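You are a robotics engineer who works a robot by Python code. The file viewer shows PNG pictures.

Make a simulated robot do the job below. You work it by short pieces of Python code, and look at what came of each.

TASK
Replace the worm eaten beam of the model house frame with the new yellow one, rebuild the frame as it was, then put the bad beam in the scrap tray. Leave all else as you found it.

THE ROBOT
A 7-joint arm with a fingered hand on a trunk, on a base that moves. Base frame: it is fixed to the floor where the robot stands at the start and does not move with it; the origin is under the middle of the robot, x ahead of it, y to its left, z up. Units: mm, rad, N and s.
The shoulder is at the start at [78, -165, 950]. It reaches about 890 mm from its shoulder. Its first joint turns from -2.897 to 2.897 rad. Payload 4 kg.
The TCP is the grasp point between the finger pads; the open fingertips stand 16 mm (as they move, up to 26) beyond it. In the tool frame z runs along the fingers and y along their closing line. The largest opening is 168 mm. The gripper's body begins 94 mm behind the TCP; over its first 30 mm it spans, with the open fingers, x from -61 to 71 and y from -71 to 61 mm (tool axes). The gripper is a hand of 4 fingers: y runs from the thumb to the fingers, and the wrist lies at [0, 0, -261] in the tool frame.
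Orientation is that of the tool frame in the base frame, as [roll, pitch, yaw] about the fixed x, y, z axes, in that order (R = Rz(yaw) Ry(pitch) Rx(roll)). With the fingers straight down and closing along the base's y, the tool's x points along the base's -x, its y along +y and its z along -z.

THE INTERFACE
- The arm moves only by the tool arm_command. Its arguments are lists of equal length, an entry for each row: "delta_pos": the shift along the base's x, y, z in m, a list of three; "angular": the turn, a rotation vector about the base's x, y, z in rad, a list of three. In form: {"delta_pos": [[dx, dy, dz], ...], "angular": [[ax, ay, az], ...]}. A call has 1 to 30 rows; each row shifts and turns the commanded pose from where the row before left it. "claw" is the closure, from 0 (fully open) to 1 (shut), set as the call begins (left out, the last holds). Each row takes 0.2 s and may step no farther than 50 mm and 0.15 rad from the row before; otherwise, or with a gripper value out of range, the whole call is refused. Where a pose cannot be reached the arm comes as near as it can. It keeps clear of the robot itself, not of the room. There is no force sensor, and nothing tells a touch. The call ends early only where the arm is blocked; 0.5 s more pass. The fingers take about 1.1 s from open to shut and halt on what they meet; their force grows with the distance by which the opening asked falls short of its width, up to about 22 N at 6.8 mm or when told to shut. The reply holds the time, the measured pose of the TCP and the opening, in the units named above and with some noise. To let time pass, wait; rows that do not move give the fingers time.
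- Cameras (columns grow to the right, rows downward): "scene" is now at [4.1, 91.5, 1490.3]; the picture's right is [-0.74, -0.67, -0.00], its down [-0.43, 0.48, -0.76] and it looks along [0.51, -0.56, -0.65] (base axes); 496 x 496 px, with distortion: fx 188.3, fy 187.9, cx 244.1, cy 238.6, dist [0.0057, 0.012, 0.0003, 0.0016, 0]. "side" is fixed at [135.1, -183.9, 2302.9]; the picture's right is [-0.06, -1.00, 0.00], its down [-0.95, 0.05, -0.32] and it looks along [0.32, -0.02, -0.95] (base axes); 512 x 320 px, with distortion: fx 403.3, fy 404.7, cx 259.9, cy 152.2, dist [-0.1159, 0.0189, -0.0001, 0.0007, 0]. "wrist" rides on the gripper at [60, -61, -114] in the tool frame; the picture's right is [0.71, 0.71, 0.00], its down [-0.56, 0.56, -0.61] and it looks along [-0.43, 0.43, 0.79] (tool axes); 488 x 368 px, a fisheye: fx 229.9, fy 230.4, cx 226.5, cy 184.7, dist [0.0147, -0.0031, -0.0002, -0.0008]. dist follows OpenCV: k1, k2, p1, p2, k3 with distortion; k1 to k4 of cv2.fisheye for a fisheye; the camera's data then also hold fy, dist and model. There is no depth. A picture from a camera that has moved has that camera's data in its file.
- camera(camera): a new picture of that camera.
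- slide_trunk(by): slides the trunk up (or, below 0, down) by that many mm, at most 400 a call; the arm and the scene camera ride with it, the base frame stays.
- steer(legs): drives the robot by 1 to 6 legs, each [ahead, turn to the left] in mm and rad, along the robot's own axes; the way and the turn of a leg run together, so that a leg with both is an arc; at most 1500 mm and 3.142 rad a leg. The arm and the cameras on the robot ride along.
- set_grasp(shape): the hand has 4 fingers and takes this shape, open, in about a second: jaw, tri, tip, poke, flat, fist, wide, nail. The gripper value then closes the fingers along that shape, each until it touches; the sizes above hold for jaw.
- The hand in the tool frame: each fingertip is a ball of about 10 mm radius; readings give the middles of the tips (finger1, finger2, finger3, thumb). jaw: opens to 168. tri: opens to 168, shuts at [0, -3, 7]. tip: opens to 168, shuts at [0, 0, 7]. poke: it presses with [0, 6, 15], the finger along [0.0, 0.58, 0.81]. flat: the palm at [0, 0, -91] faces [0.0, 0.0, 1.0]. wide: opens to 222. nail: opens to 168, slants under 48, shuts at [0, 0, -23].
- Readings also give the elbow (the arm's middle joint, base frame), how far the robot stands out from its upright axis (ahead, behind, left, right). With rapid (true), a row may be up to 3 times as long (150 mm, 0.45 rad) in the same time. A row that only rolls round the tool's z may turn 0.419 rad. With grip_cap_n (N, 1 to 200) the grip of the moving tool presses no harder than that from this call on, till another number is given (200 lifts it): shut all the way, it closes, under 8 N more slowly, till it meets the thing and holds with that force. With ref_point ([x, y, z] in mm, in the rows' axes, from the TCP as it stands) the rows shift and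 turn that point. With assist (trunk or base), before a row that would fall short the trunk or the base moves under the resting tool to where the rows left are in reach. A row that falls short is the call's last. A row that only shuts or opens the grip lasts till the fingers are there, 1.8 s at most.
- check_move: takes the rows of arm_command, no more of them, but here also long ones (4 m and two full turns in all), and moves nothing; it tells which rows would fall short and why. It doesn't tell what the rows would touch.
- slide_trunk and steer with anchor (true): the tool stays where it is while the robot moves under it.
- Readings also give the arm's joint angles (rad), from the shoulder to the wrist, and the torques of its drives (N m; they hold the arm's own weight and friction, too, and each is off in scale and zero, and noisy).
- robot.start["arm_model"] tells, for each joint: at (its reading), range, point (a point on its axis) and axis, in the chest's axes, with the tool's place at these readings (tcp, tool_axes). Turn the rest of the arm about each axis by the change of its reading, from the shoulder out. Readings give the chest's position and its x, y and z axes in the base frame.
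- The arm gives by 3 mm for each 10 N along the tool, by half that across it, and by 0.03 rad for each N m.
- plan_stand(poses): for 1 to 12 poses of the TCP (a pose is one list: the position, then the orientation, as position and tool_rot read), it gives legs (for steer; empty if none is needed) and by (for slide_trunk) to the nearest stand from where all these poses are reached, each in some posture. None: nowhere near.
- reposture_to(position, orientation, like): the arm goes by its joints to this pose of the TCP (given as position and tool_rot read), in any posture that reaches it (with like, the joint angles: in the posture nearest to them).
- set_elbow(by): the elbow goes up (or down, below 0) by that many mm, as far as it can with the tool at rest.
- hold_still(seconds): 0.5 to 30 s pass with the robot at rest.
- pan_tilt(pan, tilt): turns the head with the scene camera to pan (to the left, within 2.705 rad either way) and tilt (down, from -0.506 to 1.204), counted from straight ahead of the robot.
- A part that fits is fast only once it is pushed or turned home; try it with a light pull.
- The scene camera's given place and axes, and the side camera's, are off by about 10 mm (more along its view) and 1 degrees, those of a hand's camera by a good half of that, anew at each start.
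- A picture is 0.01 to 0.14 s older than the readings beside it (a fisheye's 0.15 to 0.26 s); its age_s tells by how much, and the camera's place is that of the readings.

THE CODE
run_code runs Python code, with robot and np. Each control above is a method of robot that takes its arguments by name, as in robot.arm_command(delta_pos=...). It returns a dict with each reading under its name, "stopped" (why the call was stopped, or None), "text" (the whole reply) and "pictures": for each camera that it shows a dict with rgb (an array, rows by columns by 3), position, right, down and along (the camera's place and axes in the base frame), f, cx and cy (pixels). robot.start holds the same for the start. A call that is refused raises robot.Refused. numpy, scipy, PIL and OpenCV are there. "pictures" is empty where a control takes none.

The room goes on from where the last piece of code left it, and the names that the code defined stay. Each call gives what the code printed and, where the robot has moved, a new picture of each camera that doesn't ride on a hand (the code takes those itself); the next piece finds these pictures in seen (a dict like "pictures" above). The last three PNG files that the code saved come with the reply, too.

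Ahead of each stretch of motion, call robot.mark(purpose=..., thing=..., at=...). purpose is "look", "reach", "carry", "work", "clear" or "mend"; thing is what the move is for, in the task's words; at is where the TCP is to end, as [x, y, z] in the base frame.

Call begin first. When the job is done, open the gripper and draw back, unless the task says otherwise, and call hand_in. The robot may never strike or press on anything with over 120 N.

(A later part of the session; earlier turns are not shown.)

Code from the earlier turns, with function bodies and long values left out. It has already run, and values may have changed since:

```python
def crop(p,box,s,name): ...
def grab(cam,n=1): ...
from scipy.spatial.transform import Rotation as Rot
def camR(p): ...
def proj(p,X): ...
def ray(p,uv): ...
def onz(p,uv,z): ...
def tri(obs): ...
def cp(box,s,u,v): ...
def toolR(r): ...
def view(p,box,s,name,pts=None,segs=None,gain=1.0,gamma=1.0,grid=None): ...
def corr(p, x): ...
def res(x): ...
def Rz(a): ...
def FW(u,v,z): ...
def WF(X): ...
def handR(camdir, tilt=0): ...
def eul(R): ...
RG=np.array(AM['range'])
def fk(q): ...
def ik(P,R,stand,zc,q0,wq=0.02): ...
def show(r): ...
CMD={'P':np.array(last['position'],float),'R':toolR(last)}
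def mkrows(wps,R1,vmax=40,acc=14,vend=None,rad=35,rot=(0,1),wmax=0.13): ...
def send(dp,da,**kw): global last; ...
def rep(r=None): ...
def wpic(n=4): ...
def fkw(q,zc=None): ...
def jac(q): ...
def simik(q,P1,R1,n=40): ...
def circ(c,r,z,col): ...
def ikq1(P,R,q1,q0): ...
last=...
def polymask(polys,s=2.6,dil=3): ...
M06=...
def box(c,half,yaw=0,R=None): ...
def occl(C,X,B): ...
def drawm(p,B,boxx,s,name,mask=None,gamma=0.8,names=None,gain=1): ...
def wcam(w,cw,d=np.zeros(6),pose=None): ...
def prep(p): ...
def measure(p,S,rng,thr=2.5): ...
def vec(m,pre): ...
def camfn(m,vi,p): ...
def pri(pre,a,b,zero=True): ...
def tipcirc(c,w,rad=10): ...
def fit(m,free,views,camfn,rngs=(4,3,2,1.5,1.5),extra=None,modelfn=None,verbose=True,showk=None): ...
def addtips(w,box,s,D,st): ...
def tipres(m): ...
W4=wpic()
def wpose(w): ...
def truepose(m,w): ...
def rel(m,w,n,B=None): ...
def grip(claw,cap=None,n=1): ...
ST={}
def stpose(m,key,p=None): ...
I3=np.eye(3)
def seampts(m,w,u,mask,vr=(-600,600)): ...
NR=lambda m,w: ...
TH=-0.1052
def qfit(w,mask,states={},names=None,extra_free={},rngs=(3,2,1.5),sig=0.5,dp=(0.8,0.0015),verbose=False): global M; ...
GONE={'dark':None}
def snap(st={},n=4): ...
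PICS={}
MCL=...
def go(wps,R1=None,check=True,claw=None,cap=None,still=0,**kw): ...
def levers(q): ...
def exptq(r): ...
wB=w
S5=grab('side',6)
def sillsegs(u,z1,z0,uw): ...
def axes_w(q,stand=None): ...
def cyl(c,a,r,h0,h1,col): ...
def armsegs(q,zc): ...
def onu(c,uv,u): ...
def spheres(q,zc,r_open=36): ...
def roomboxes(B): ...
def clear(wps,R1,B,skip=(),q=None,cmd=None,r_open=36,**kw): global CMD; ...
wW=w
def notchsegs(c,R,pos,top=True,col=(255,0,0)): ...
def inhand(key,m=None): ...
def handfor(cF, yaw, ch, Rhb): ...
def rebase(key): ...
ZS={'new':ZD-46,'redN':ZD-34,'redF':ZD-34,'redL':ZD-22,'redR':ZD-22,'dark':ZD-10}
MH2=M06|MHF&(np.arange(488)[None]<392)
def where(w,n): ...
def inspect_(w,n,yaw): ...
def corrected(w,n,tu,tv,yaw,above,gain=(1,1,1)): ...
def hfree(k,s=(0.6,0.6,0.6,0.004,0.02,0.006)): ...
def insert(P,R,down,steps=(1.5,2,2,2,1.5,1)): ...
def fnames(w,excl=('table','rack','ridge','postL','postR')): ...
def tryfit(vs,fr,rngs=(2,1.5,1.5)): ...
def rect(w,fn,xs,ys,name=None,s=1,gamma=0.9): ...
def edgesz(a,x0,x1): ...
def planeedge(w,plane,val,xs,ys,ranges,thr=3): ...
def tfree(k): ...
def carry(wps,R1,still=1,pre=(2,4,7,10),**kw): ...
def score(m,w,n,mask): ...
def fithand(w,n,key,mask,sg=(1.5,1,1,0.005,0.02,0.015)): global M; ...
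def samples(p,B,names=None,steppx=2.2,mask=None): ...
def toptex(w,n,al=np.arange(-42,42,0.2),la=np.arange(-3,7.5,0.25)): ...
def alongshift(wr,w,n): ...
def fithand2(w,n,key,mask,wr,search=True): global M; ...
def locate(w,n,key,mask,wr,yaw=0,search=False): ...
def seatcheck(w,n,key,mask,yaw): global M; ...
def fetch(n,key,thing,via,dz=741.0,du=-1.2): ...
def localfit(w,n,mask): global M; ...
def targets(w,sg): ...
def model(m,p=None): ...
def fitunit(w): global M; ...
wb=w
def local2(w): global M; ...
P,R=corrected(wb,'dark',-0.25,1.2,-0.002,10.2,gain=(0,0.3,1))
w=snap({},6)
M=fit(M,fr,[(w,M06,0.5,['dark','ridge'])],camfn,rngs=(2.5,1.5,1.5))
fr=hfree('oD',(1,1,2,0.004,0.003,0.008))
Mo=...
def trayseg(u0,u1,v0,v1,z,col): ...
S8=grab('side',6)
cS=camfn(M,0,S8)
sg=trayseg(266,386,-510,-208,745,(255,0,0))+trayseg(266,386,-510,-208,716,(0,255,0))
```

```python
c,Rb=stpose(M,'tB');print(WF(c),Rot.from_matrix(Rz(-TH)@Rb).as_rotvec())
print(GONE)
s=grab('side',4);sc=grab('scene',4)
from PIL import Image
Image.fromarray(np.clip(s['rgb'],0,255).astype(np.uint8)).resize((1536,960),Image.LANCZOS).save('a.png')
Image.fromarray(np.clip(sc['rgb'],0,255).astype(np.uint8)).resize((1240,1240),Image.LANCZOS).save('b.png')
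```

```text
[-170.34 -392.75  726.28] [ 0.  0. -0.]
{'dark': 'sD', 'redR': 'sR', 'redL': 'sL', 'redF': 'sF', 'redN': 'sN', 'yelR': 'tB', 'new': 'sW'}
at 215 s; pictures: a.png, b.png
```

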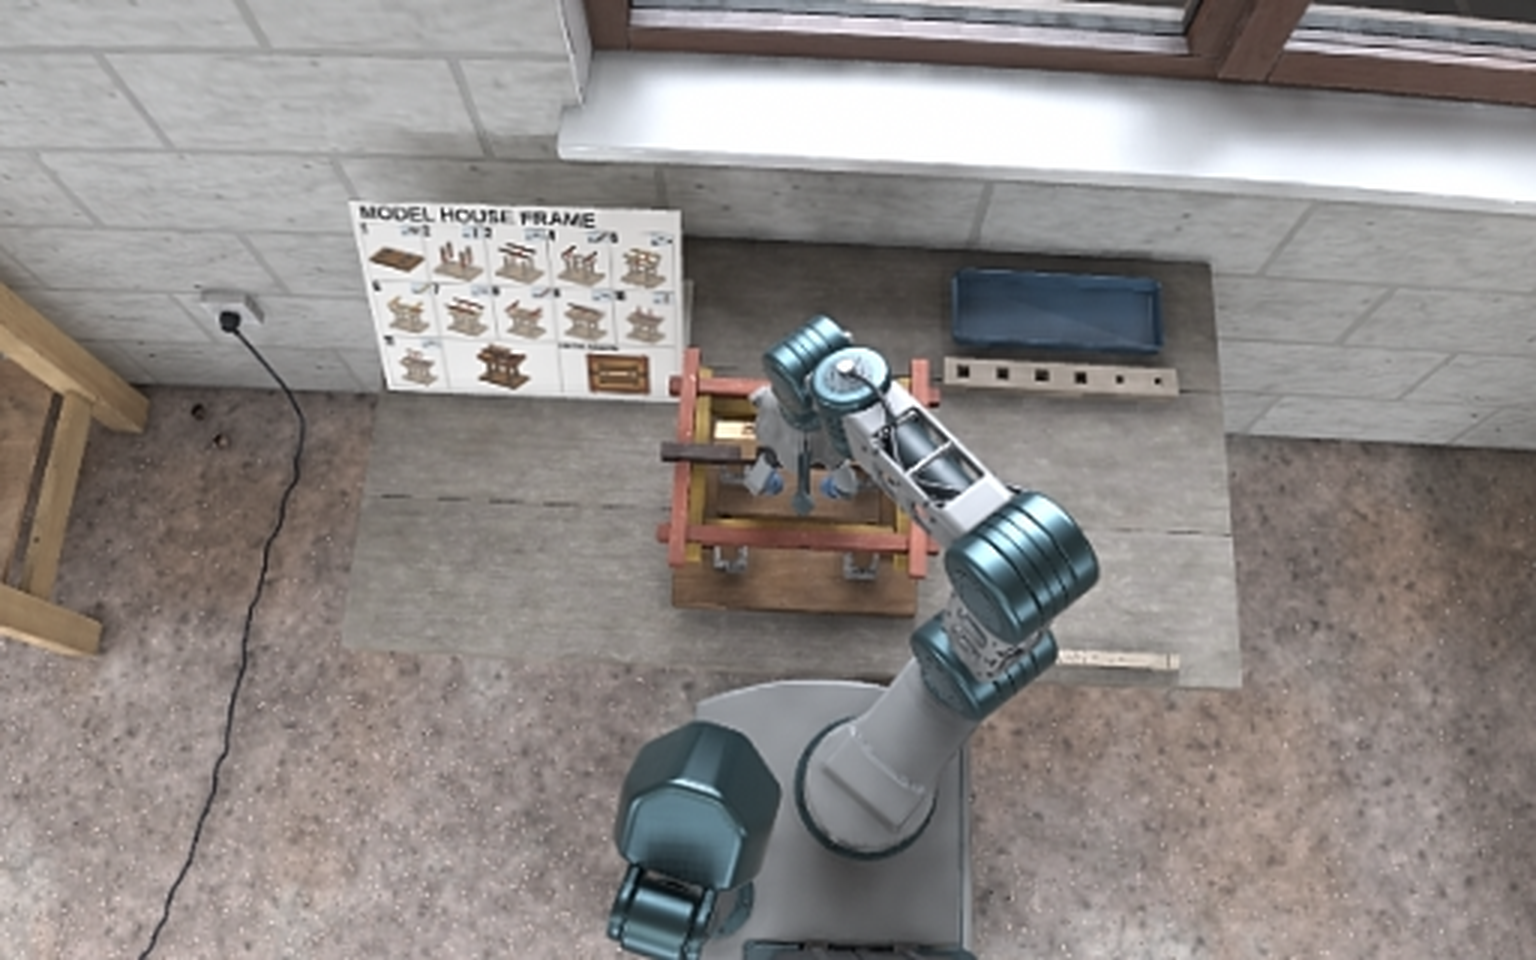

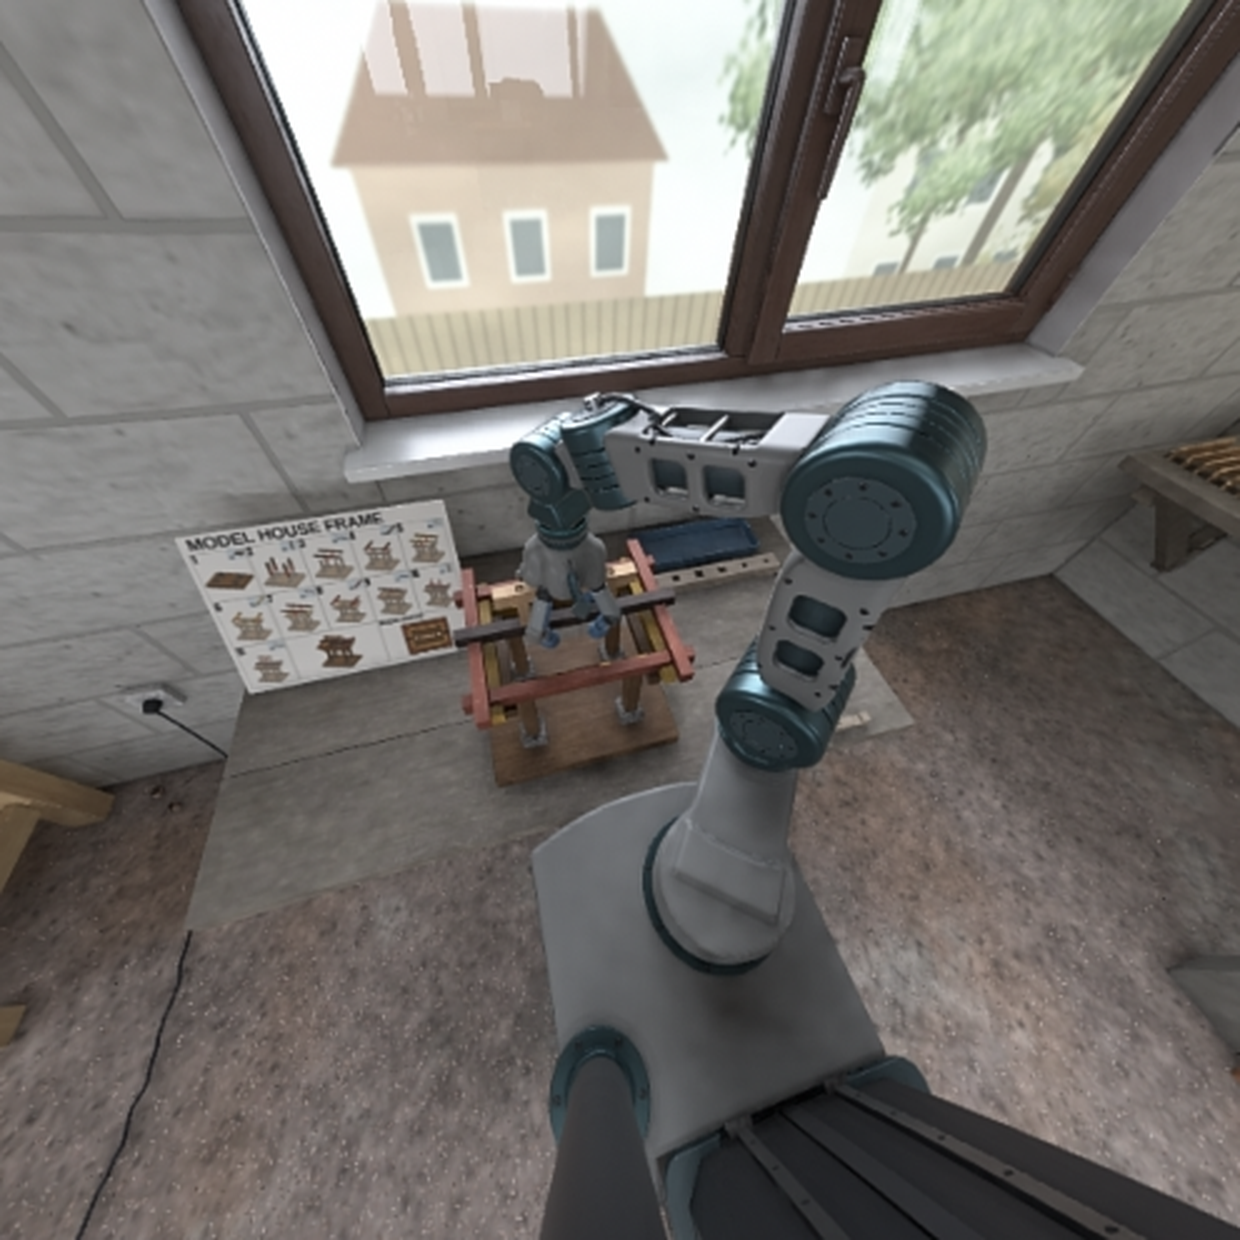

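```python
B=model(M,{'st':GONE})
for n,(c,hf,Rb) in B.items(): print(n,WF(c).round(1),hf.round(1))
print(WF(fkw(np.array(last['joint angles']),last['chest position'][2])[2][2]))
P0=WF(CMD['P']);print(P0)
for via in ([(-1.9,0.85,1125),(20,-300,1125),(-20,-400,950),(-171.5,-393,790)],
            [(-1.9,0.85,1125),(40,-290,1125),(-60,-410,900),(-171.5,-393,790)],
            [(-1.9,0.85,1125),(20,-300,1115),(-171.5,-393,790)]):
    clear([FW(*v) for v in via],handR(180),B,skip=('yelR',),vmax=48,acc=16,rad=45,rot=(0.2,0.9))
```

```text
yelL [  0.3 119.7 950.2] [115.   9.  10.]
yelF [ 74.8   0.1 938.4] [  9.  144.8  10. ]
brnL [ -0.1 104.5 926.2] [100.   9.  10.]
brnF [ 60.2   0.2 914.2] [  9.  129.6  10. ]
yelN [-74.8   0.  938.3] [  9.  144.8  10. ]
brnR [  -0.2 -104.7  926.2] [100.   9.  10.]
brnN [-60.2  -0.1 914.2] [  9.  129.6  10. ]
base [  0.2  -0.  729.6] [123.8 159.   14.3]
table [115.2  -0.3 715.2] [314.1 598.5   0.1]
rack [ 220.3 -360.4  729.8] [ 20.6 165.1  14.5]
dark [ -0.1   0.4 985.3] [  9. 160.  10.]
ridge [  -0.5    0.2 1056.8] [ 9. 95. 11.]
postL [  -0.    60.3 1020.5] [ 8.  8. 25.]
postR [  -0.   -59.7 1020.2] [ 8.  8. 25.]
redR [  -0.5 -133.4  974.3] [  9. 130.  10.]
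redL [ -0.  135.1 974.3] [  9. 130.  10.]
redF [ 90.    0.6 962. ] [  9. 160.  10.]
redN [-89.8   0.6 962.2] [  9. 160.  10.]
yelR [-170.3 -392.8  726.3] [  9. 115.  10.]
new [   0.3 -119.6  949.9] [  9. 115.  10.]
[-228.1  -188.68 1092.29]
[ -1.87   0.85 997.86]
20 rows; q [ 1.65 -1.02  0.41  2.48 -0.    0.25 -1.4 ] margin [1.22 1.   1.27 0.08 1.29 0.46 1.6 ]
   {'dark': (np.float64(4.5), 'tip', [-2.0, 1.0, 1007.0]), 'ridge': (np.float64(4.9), 'tip', [-2.0, 1.0, 1075.0]), 'postL': (np.float64(17.4), 'tip', [-2.0, 1.0, 1033.0]), 'redN': (np.float64(44.6), 'tip', [-2.0, 1.0, 1007.0]), 'postR': (np.float64(18.4), 'tip', [-2.0, 1.0, 1007.0]), 'redR': (np.float64(42.9), 'link1', [-2.0, 1.0, 1075.0])}
20 rows; q [ 1.67 -1.04  0.41  2.47 -0.    0.26 -1.4 ] margin [1.2  1.   1.3  0.09 1.3  0.46 1.6 ]
   {'dark': (np.float64(4.5), 'tip', [-2.0, 1.0, 1007.0]), 'ridge': (np.float64(4.9), 'tip', [-2.0, 1.0, 1074.0]), 'postL': (np.float64(17.4), 'tip', [-2.0, 1.0, 1033.0]), 'redN': (np.float64(44.6), 'tip', [-2.0, 1.0, 1007.0]), 'postR': (np.float64(18.4), 'tip', [-2.0, 1.0, 1007.0]), 'redR': (np.float64(42.9), 'link1', [-2.0, 1.0, 1074.0])}
20 rows; q [ 1.63 -0.99  0.4   2.49 -0.    0.25 -1.41] margin [1.24 1.   1.27 0.07 1.33 0.46 1.59]
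   {'dark': (np.float64(4.5), 'tip', [-2.0, 1.0, 1007.0]), 'ridge': (np.float64(4.9), 'tip', [-2.0, 1.0, 1071.0]), 'postL': (np.float64(17.4), 'tip', [-2.0, 1.0, 1031.0]), 'redN': (np.float64(44.4), 'tip', [-2.0, 1.0, 1007.0]), 'postR': (np.float64(18.4), 'tip', [-2.0, 1.0, 1007.0]), 'redR': (np.float64(43.0), 'link1', [-1.0, -11.0, 1114.0])}
at 215 s; pictures: none, as the robot has not moved
```

```python
for k,w in PICS.items():
    if 'cmd' in w:
        p=WF(w['cmd'][0])
        if p[1]<-250: print(k,p.round(1),(Rot.from_matrix(Rz(-TH)@w['cmd'][1]@handR(180).T@Rz(TH)).as_rotvec()*57.3).round(1),w.get('st',{}).get('yelR'),np.round(w.get('q',[]),2), [kk for kk in w.keys()] if k=='W20' else '')
print(RG)
via=[(-1.9,0.85,1125),(20,-300,1125),(-40,-400,930),(-171.5,-393,790)]
dp,da=mkrows([FW(*v) for v in via]+[FW(-171.5,-393,741)],handR(180),vmax=48,acc=16,rad=45,rot=(0.2,0.9))
print(robot.check_move(delta_pos=dp.tolist(),angular=da.tolist())['text'])
```

```text
W13 [  56. -395.  739.] [0. 0. 0.] None [] 
W14 [  56. -395.  739.] [0. 0. 0.] None [] 
W16 [  -3. -395.  740.] [0. 0. 0.] None [] 
W17 [  -3. -395.  740.] [0. 0. 0.] None [] 
W19 [ -59.  -395.   740.3] [0. 0. 0.] None [] 
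W20 [ -59.  -395.   740.3] [0. 0. 0.] None [] ['position', 'right', 'down', 'along', 'f', 'cx', 'cy', 'fy', 'dist', 'model', 'age_s', 'rgb', 'rgbf', 'r', 'tool', 'tips', 'cmd', 'id', 'st']
W22 [-117.  -396.   739.8] [0. 0. 0.] None [] 
W23 [-117.  -396.   739.8] [0. 0. 0.] None [] 
W25 [-171.  -395.   740.2] [0. 0. 0.] hB [] 
W26 [-171.  -395.   740.2] [0. 0. 0.] tB [] 
W36 [-114.3 -394.1  741. ] [-0.  -0.  -0.2] tB [] 
W41 [ -59.2 -394.6  741. ] [-0.  -0.  -0.3] tB [] 
W42 [ -59.2 -394.6  741. ] [-0.  -0.  -0.3] tB [] 
W47 [  -2.4 -395.6  741. ] [ 0.   0.  -0.2] tB [] 
W52 [  56.5 -395.   741. ] [ 0.   0.  -0.4] tB [] 
W57 [ 139.1 -394.4  740. ] [-0.  -0.   0.3] tB [] 
[[-2.86  2.86]
 [-2.36  2.36]
 [-1.47  2.06]
 [ 0.03  2.57]
 [-1.47  1.47]
 [-2.01  2.01]
 [-3.    3.  ]]
every row is in reach
fingertips at the last pose, as now bent (base frame): [[344.0, -586.0, 735.0], [404.0, -593.0, 735.0], [398.0, -653.0, 735.0], [337.0, -647.0, 734.0]]
at 215 s; pictures: scene, side
```

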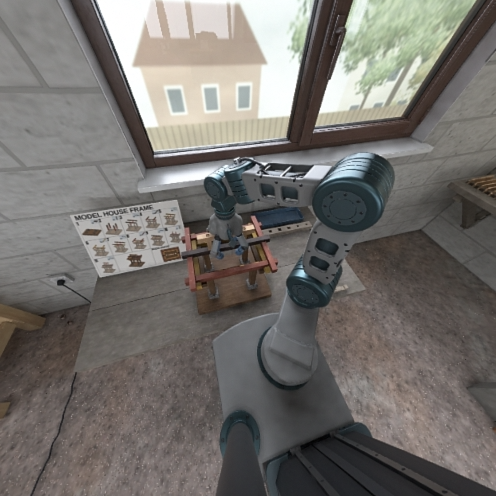

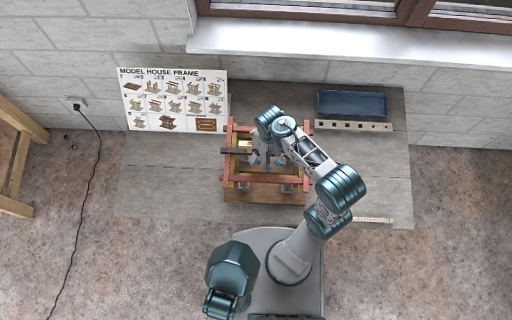

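```python
robot.mark(purpose="clear",thing="roof part of the house frame",at=[float(a) for a in FW(-1.5,0.8,1115)])
r=go([FW(-1.5,0.8,1115)],None,vmax=28,acc=10)
w=snap()
from PIL import Image
Image.fromarray(np.clip(w['rgb'],0,255).astype(np.uint8)).resize((1220,920),Image.LANCZOS).save('b.png')
drawm(camfn(M,0,w),model(M,w),(0,0,488,368),3,'a.png',MH2)
```

```text
7 rows
t 216.3 meas(F) [  -2.86    0.4  1117.  ] cmd(F) [  -1.5    0.8 1115. ] rot err mrad(F) [-3.21 -0.15 -4.03] open 68.0 stop None
  q [0.695, -1.37, -0.098, 1.723, -0.037, 1.522, -0.059] trunk [-577.0, 13.0] tips [[43.2, 0.5, 6.2], [0.4, 43.1, 7.0], [-43.1, 0.0, 5.9], [-0.2, -42.1, 7.3]]
  tq [-0.42, 0.36, -6.97, -6.44, -0.07, 0.03, 0.02]
(p, B, boxx, s, name, mask=None, gamma=0.8, names=None, gain=1)
at 216 s; pictures: scene, side, b.png, a.png
```

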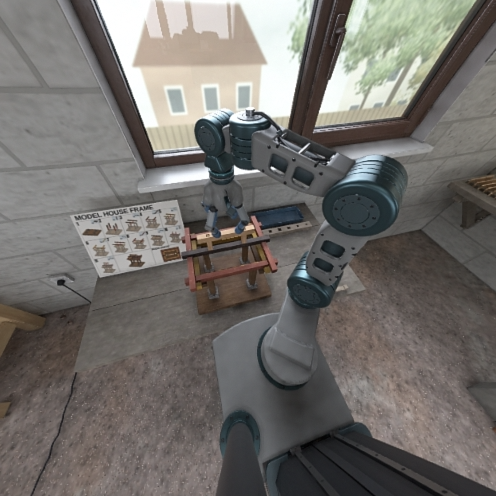

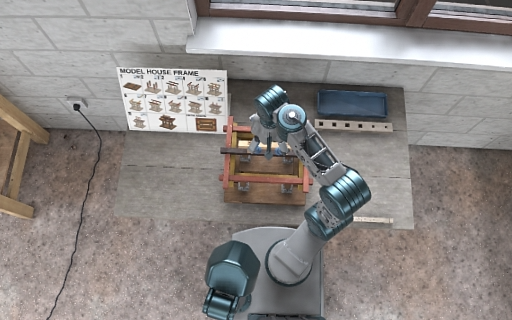

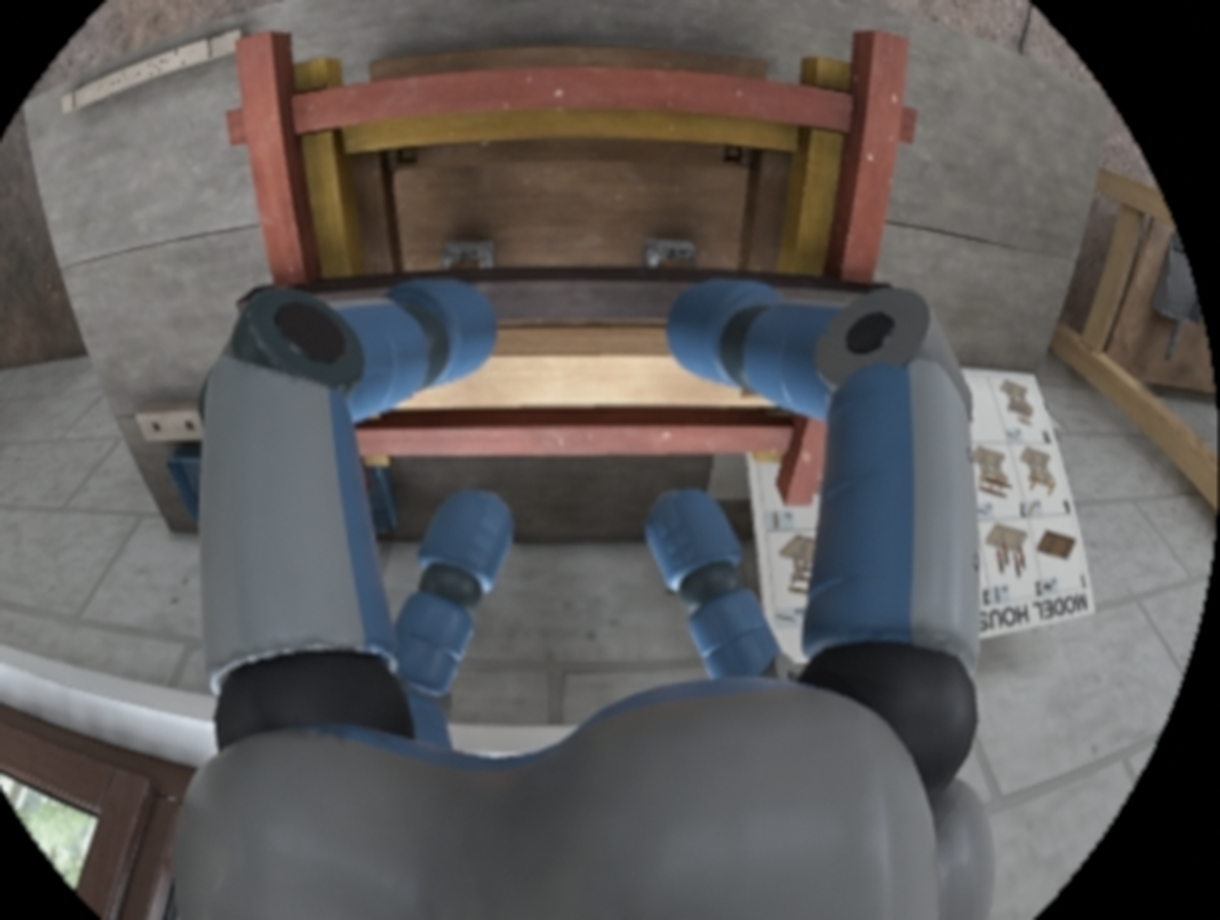

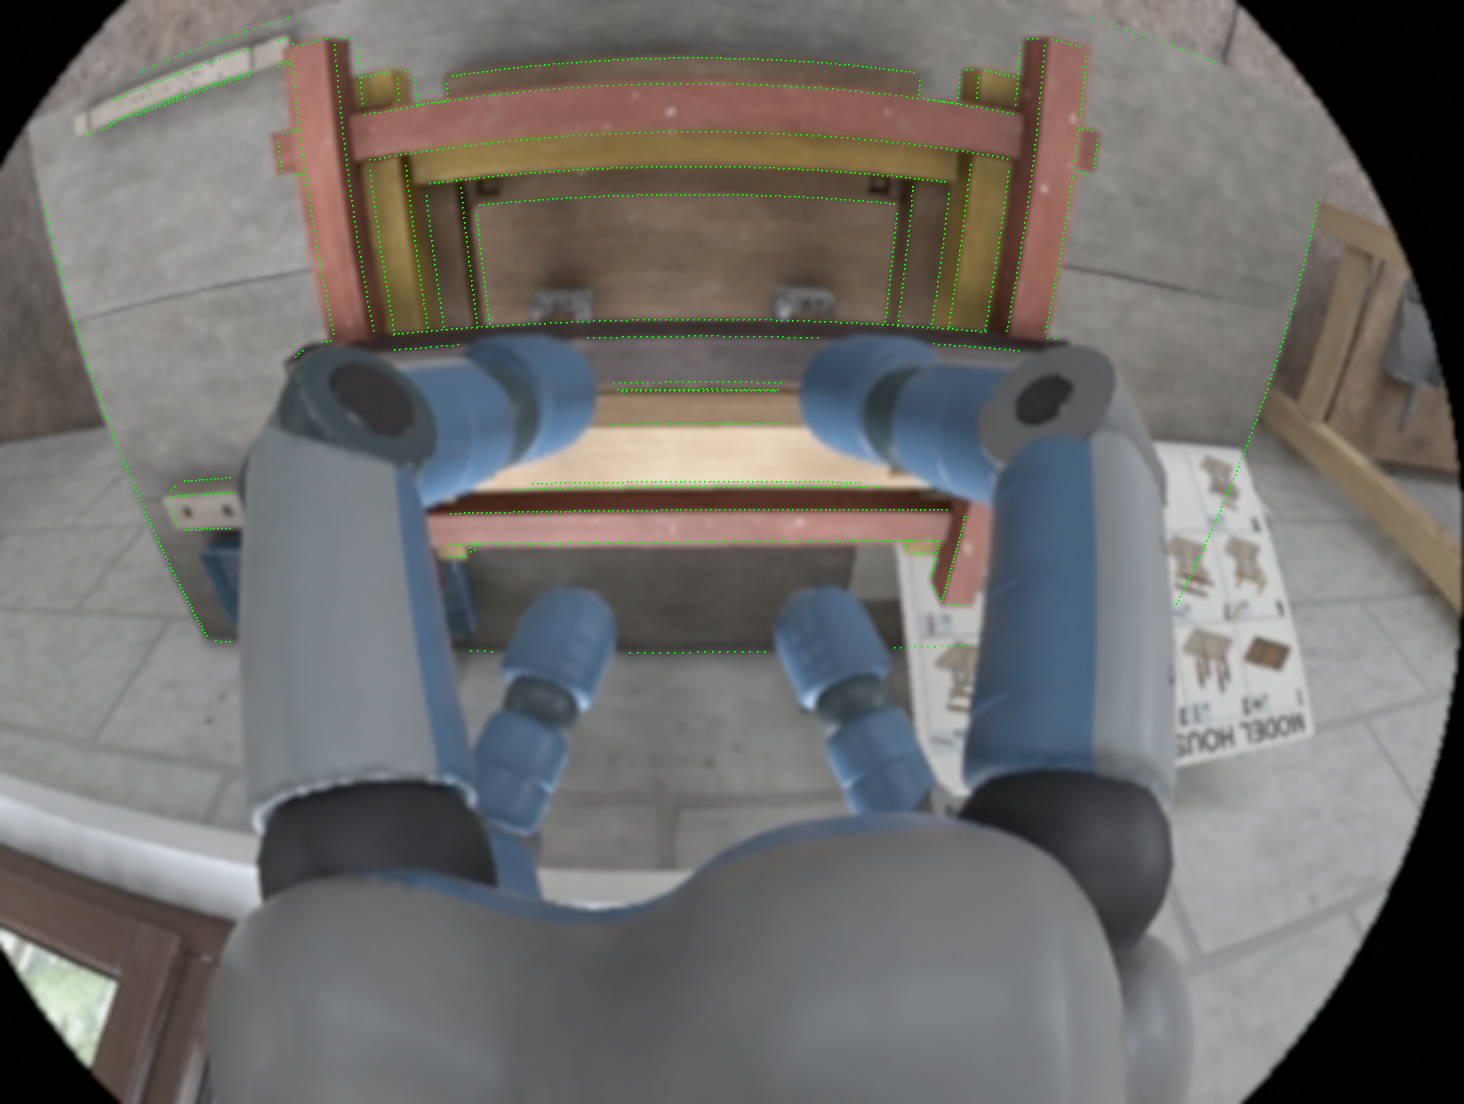

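```python
c,yw=fetch('yelR','tB','worm eaten beam',None)
via=[(10,-270,1112),(-40,-394,930),(c[0]-1.0,c[1],800),(c[0]-1.0,c[1],741)]
R1=Rz(yw)@handR(180)
kw=dict(vmax=48,acc=16,vend=7,rad=45,rot=(0.1,0.8))
q,cm=clear([FW(*v) for v in via],R1,B,skip=(),r_open=37,**kw)
dp,da=mkrows([FW(*v) for v in via],R1,**kw)
print(np.array([WF(CMD['P']+1000*s) for s in np.cumsum(dp,0)]).round(0))
```

```text
20 rows; q [ 1.7  -1.08  0.64  2.4  -0.    0.1  -1.38] margin [1.16 1.   1.3  0.13 1.4  0.5  1.62]
   {'ridge': (np.float64(26.1), 'tip', [4.0, -123.0, 1114.0]), 'yelR': (np.float64(6.1), 'tip', [-171.0, -393.0, 741.0])}
[[  -1.   -9. 1115.]
 [  -0.  -34. 1115.]
 [   2.  -75. 1114.]
 [   4. -123. 1114.]
 [   6. -170. 1113.]
 [   8. -217. 1113.]
 [   7. -264. 1104.]
 [  -1. -297. 1072.]
 [ -11. -323. 1034.]
 [ -22. -349.  995.]
 [ -33. -375.  957.]
 [ -54. -391.  918.]
 [ -87. -394.  884.]
 [-119. -393.  852.]
 [-146. -393.  824.]
 [-165. -393.  798.]
 [-171. -393.  774.]
 [-171. -393.  756.]
 [-171. -393.  745.]
 [-171. -393.  741.]]
at 216 s; pictures: none, as the robot has not moved
```

```python
via=[(10,-270,1112),(-50,-394,925),(c[0]-1.0,c[1],815),(c[0]-1.0,c[1],741)]
r=go([FW(*v) for v in via],R1,claw=0.64,**kw)
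print('exp',exptq(r))
w=snap()
qfit(w,MH2,extra_free=tfree('tB'),names=['yelR'],dp=(0.5,0.001))
print(rel(M,w,'yelR',model(M,w)))
drawm(camfn(M,0,w),model(M,w),(0,0,488,368),3,'a.png',MH2)
```

```text
20 rows
t 220.7 meas(F) [-171.27 -393.06  740.1 ] cmd(F) [-171.34 -392.75  741.  ] rot err mrad(F) [-1.83  0.43 -2.67] open 60.7 stop None
  q [1.824, -1.241, 0.66, 2.325, 0.002, 0.157, -1.351] trunk [-577.0, 13.0] tips [[39.5, 0.4, 7.3], [0.2, 38.2, 7.6], [-39.3, 0.7, 6.9], [-0.3, -39.9, 6.5]]
  tq [-0.11, -0.14, -12.04, -1.74, 0.12, -0.05, -0.02]
exp (np.float64(-12.42), np.float64(-1.78))
W63 true-cmd (F) [ 0.11 -0.26 -0.38] [-0.97  0.43 -1.36]
(array([ -0.07,  -1.97, -14.31]), array([ 0.97, -0.21,  6.55]))
at 221 s; pictures: scene, side, a.png
```

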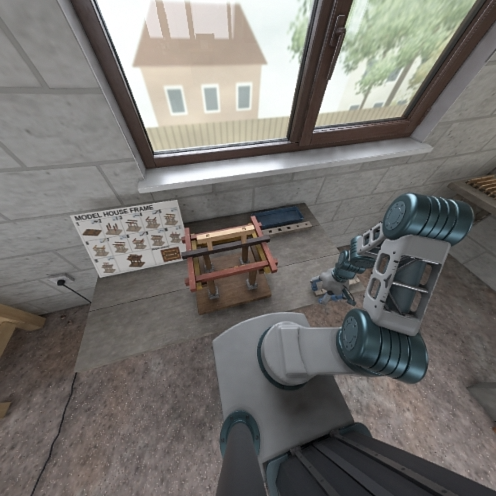

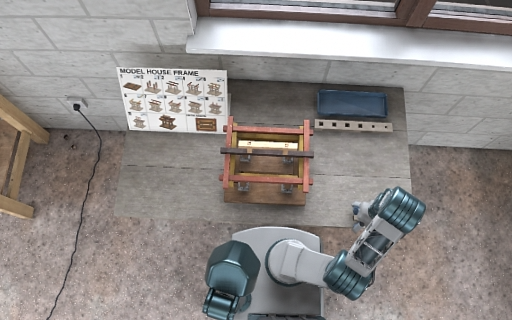

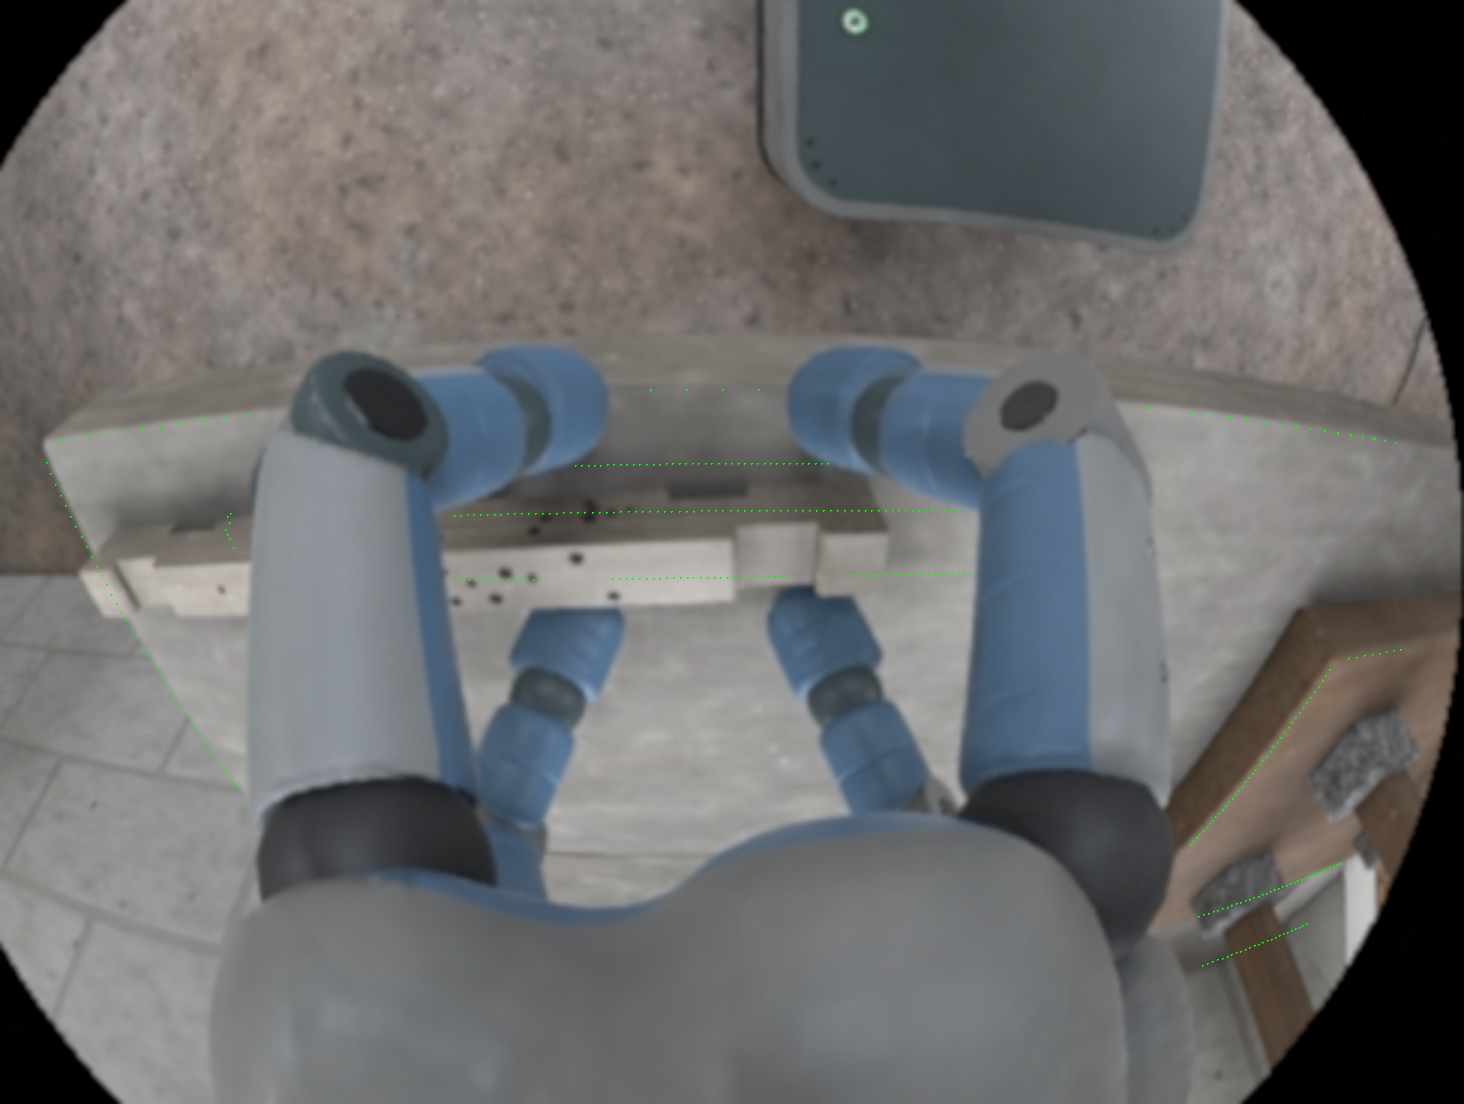

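```python
print({k:round(v,4) for k,v in M.items() if k.startswith('tB')}, ST['tB'])
W63=w
Msave=dict(M)
s2=grab('side',4);sc2=grab('scene',4)
im=Image.new('RGB',(1500,1000))
im.paste(view(s,(280,70,430,240),5,None),(0,0));im.paste(view(s2,(280,70,430,240),5,None),(750,0));im.save('b.png')
view(w,(0,100,330,240),4.5,'a.png',gamma=0.9)
view(sc2,(170,190,380,330),7,'c.png',gamma=0.9)
```

```text
{'tB.0': np.float64(-0.8126), 'tB.1': np.float64(0.0047), 'tB.2': np.float64(0.0131), 'tB.3': np.float64(-0.0), 'tB.4': np.float64(0.0002), 'tB.5': np.float64(0.0009)} ('F', array([-170.5, -395. ,  726.3]), array([[1., 0., 0.],
       [0., 1., 0.],
       [0., 0., 1.]]))
at 221 s; pictures: b.png, a.png, c.png
```

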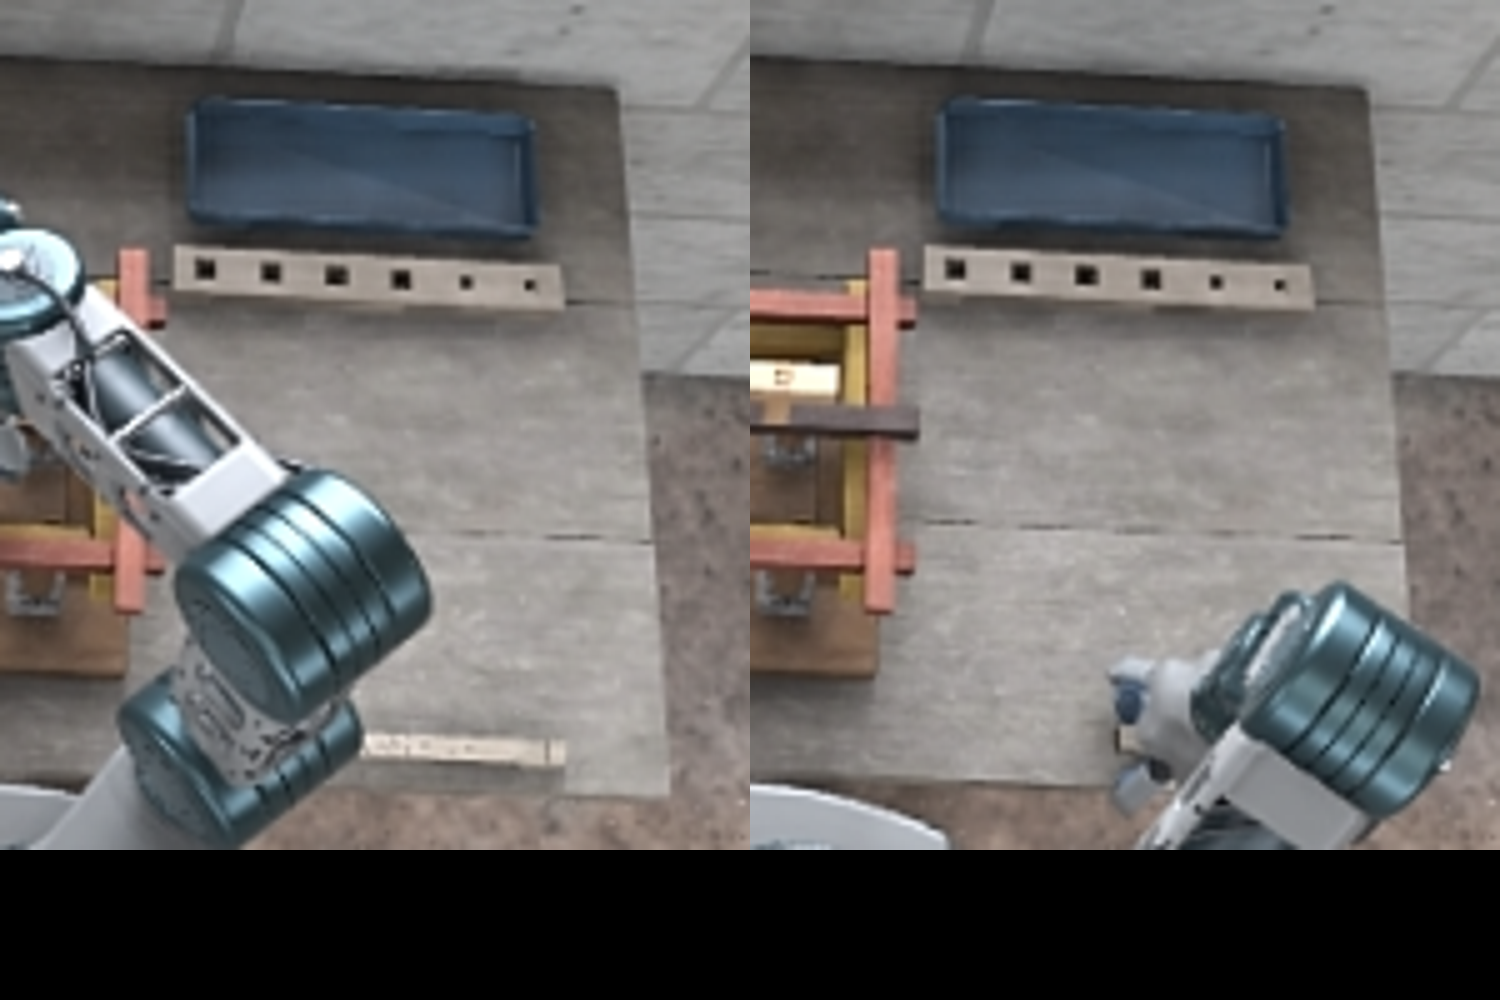

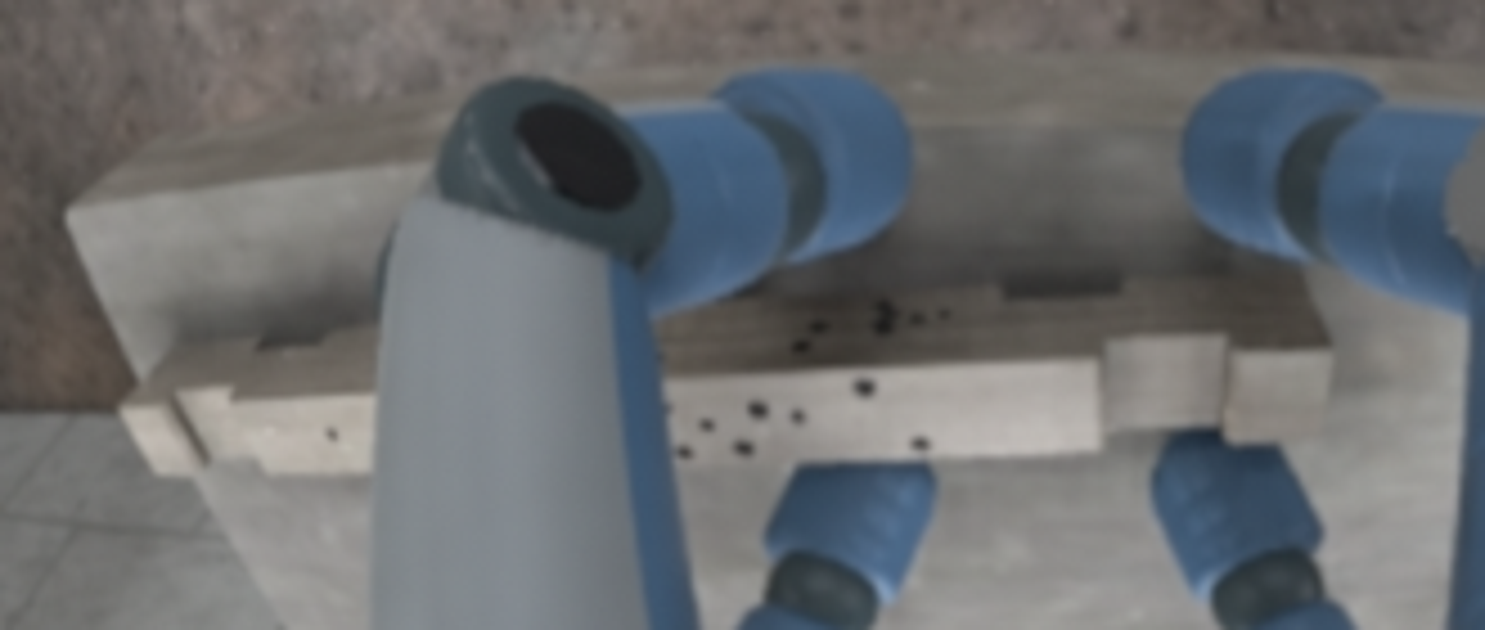

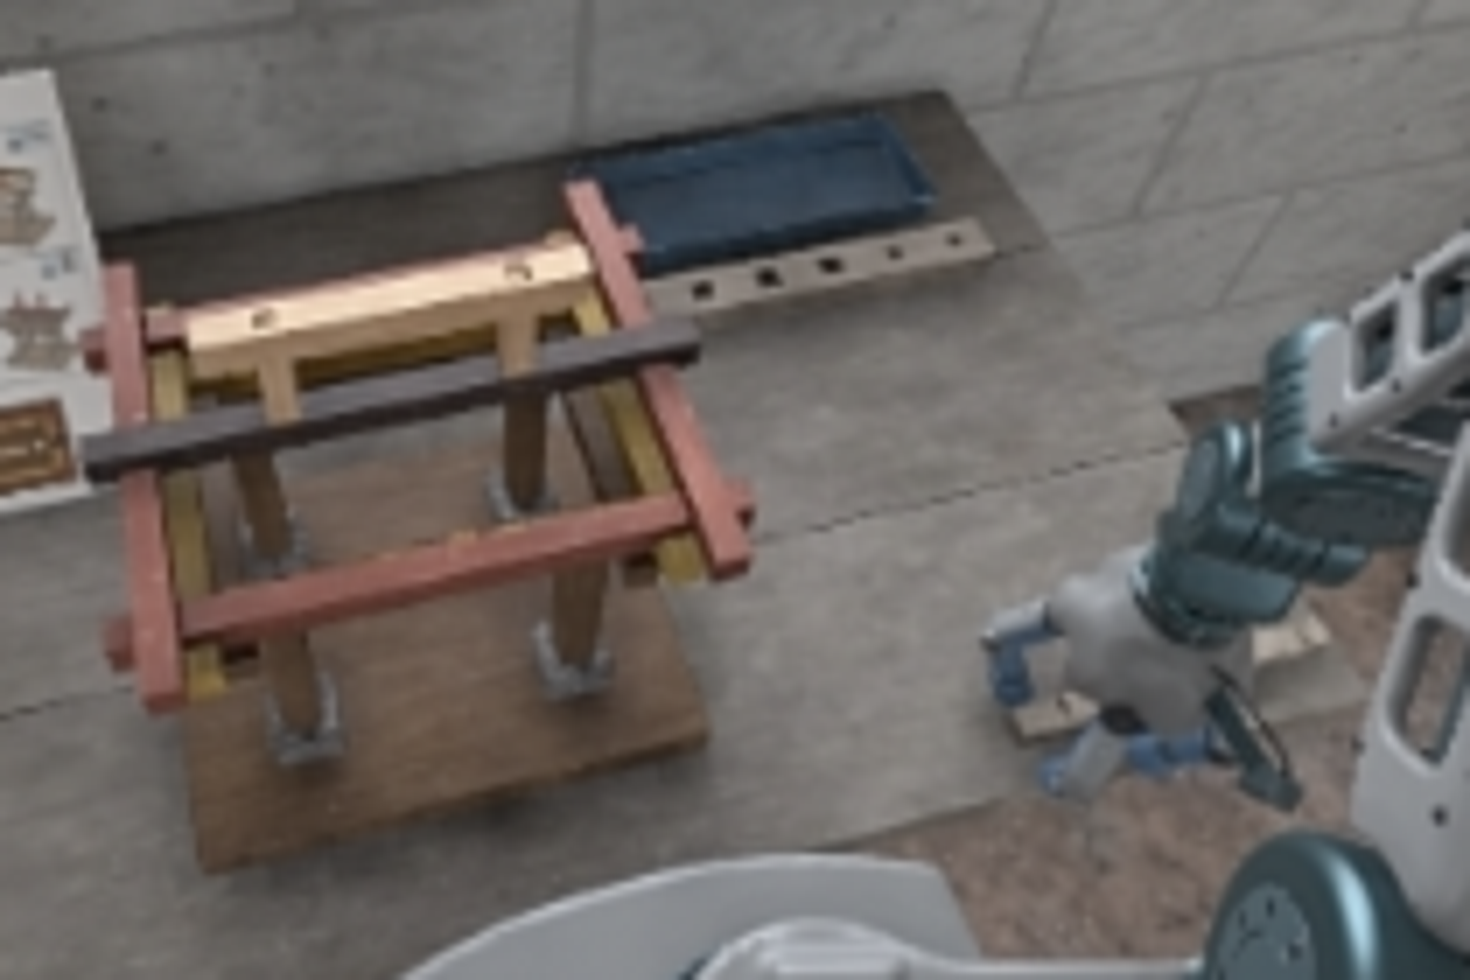

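```python
ST['tB2']=('F',np.array([-160.0,-466.0,726.3]),Rz(0.05))
w['st']['yelR']='tB2'
for k in list(M):
    if k.startswith('dW63_'): M[k]=0.0
im1=drawm(camfn(M,0,w),model(M,w),(0,100,330,240),4.5,None,MH2,names=['yelR','table'])
qfit(w,MH2,extra_free=hfree('tB2',(6,6,0.3,0.001,0.002,0.04)),names=['yelR'],dp=(0.5,0.001),rngs=(6,4,3,2,1.5))
c2,Rb2=stpose(M,'tB2');print(WF(c2),Rot.from_matrix(Rz(-TH)@Rb2).as_rotvec())
print(rel(M,w,'yelR',model(M,w)))
im2=drawm(camfn(M,0,w),model(M,w),(0,100,330,240),4.5,None,MH2,names=['yelR','table'])
im=Image.new('RGB',(im1.width,im1.height*2));im.paste(im1,(0,0));im.paste(im2,(0,im1.height));im.save('a.png')
```

```text
W63 true-cmd (F) [ 0.07 -0.26 -0.08] [-1.12  0.28 -1.35]
[-160.36 -465.26  726.2 ] [0.   0.   0.04]
(array([ 11.32, -72.16, -14.8 ]), array([ 1.2 ,  0.45, 48.88]))
at 221 s; pictures: a.png
```

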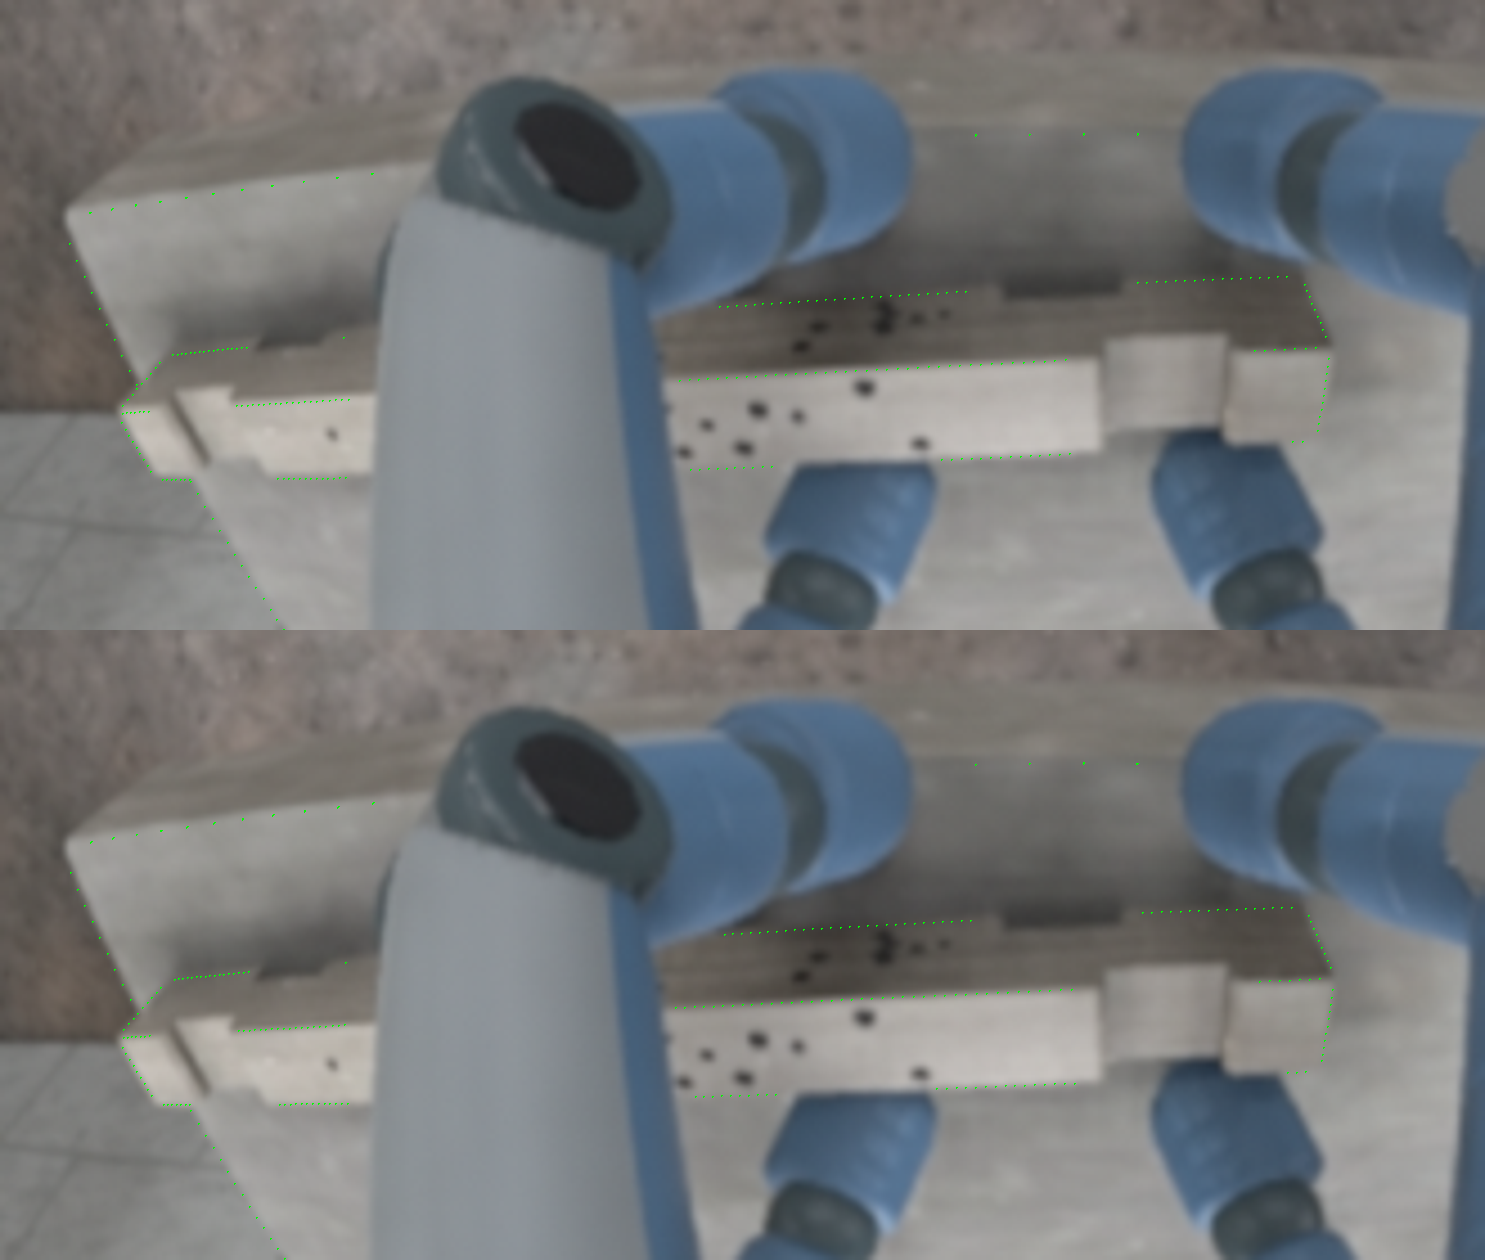

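```python
c2=WF(stpose(M,'tB2')[0]);yw2=Rot.from_matrix(Rz(-TH)@stpose(M,'tB2')[1]).as_rotvec()[2]
GONE['yelR']='tB2'
tgt=FW(c2[0]-0.8,c2[1],741)
robot.mark(purpose="mend",thing="worm eaten beam",at=[float(a) for a in tgt])
R2=Rz(yw2)@handR(180)
r=go([FW(-164.0,-399,743),tgt],R2,vmax=22,acc=8,vend=7,rad=5,rot=(0,0.6))
print('exp',exptq(r))
w=snap()
ST['tB3']=('F',c2.copy(),Rz(yw2));w['st']['yelR']='tB3'
qfit(w,MH2,extra_free=tfree('tB3'),names=['yelR'],dp=(0.5,0.001))
print(WF(stpose(M,'tB3')[0]),rel(M,w,'yelR',model(M,w)))
drawm(camfn(M,0,w),model(M,w),(0,60,488,300),3,'a.png',MH2,names=['yelR','table'])
```

```text
7 rows
t 222.4 meas(F) [-161.8  -467.57  741.8 ] cmd(F) [-161.16 -465.26  741.  ] rot err mrad(F) [ 1.79  1.07 -4.2 ] open 60.7 stop None
  q [1.822, -1.061, 0.733, 2.103, 0.0, 0.307, -1.576] trunk [-577.0, 13.0] tips [[39.5, 0.4, 7.3], [0.2, 38.2, 7.6], [-39.3, 0.7, 6.9], [-0.3, -39.9, 6.5]]
  tq [-0.42, -0.12, -13.15, -2.61, 0.15, -0.04, 0.01]
exp (np.float64(-13.99), np.float64(-2.67))
W64 true-cmd (F) [-0.07 -1.03 -0.11] [ 0.62  0.65 -1.88]
[-159.16 -465.2   726.36] (array([  2.12,   0.99, -14.53]), array([-0.67, -0.08,  3.62]))
at 222 s; pictures: scene, side, a.png
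```

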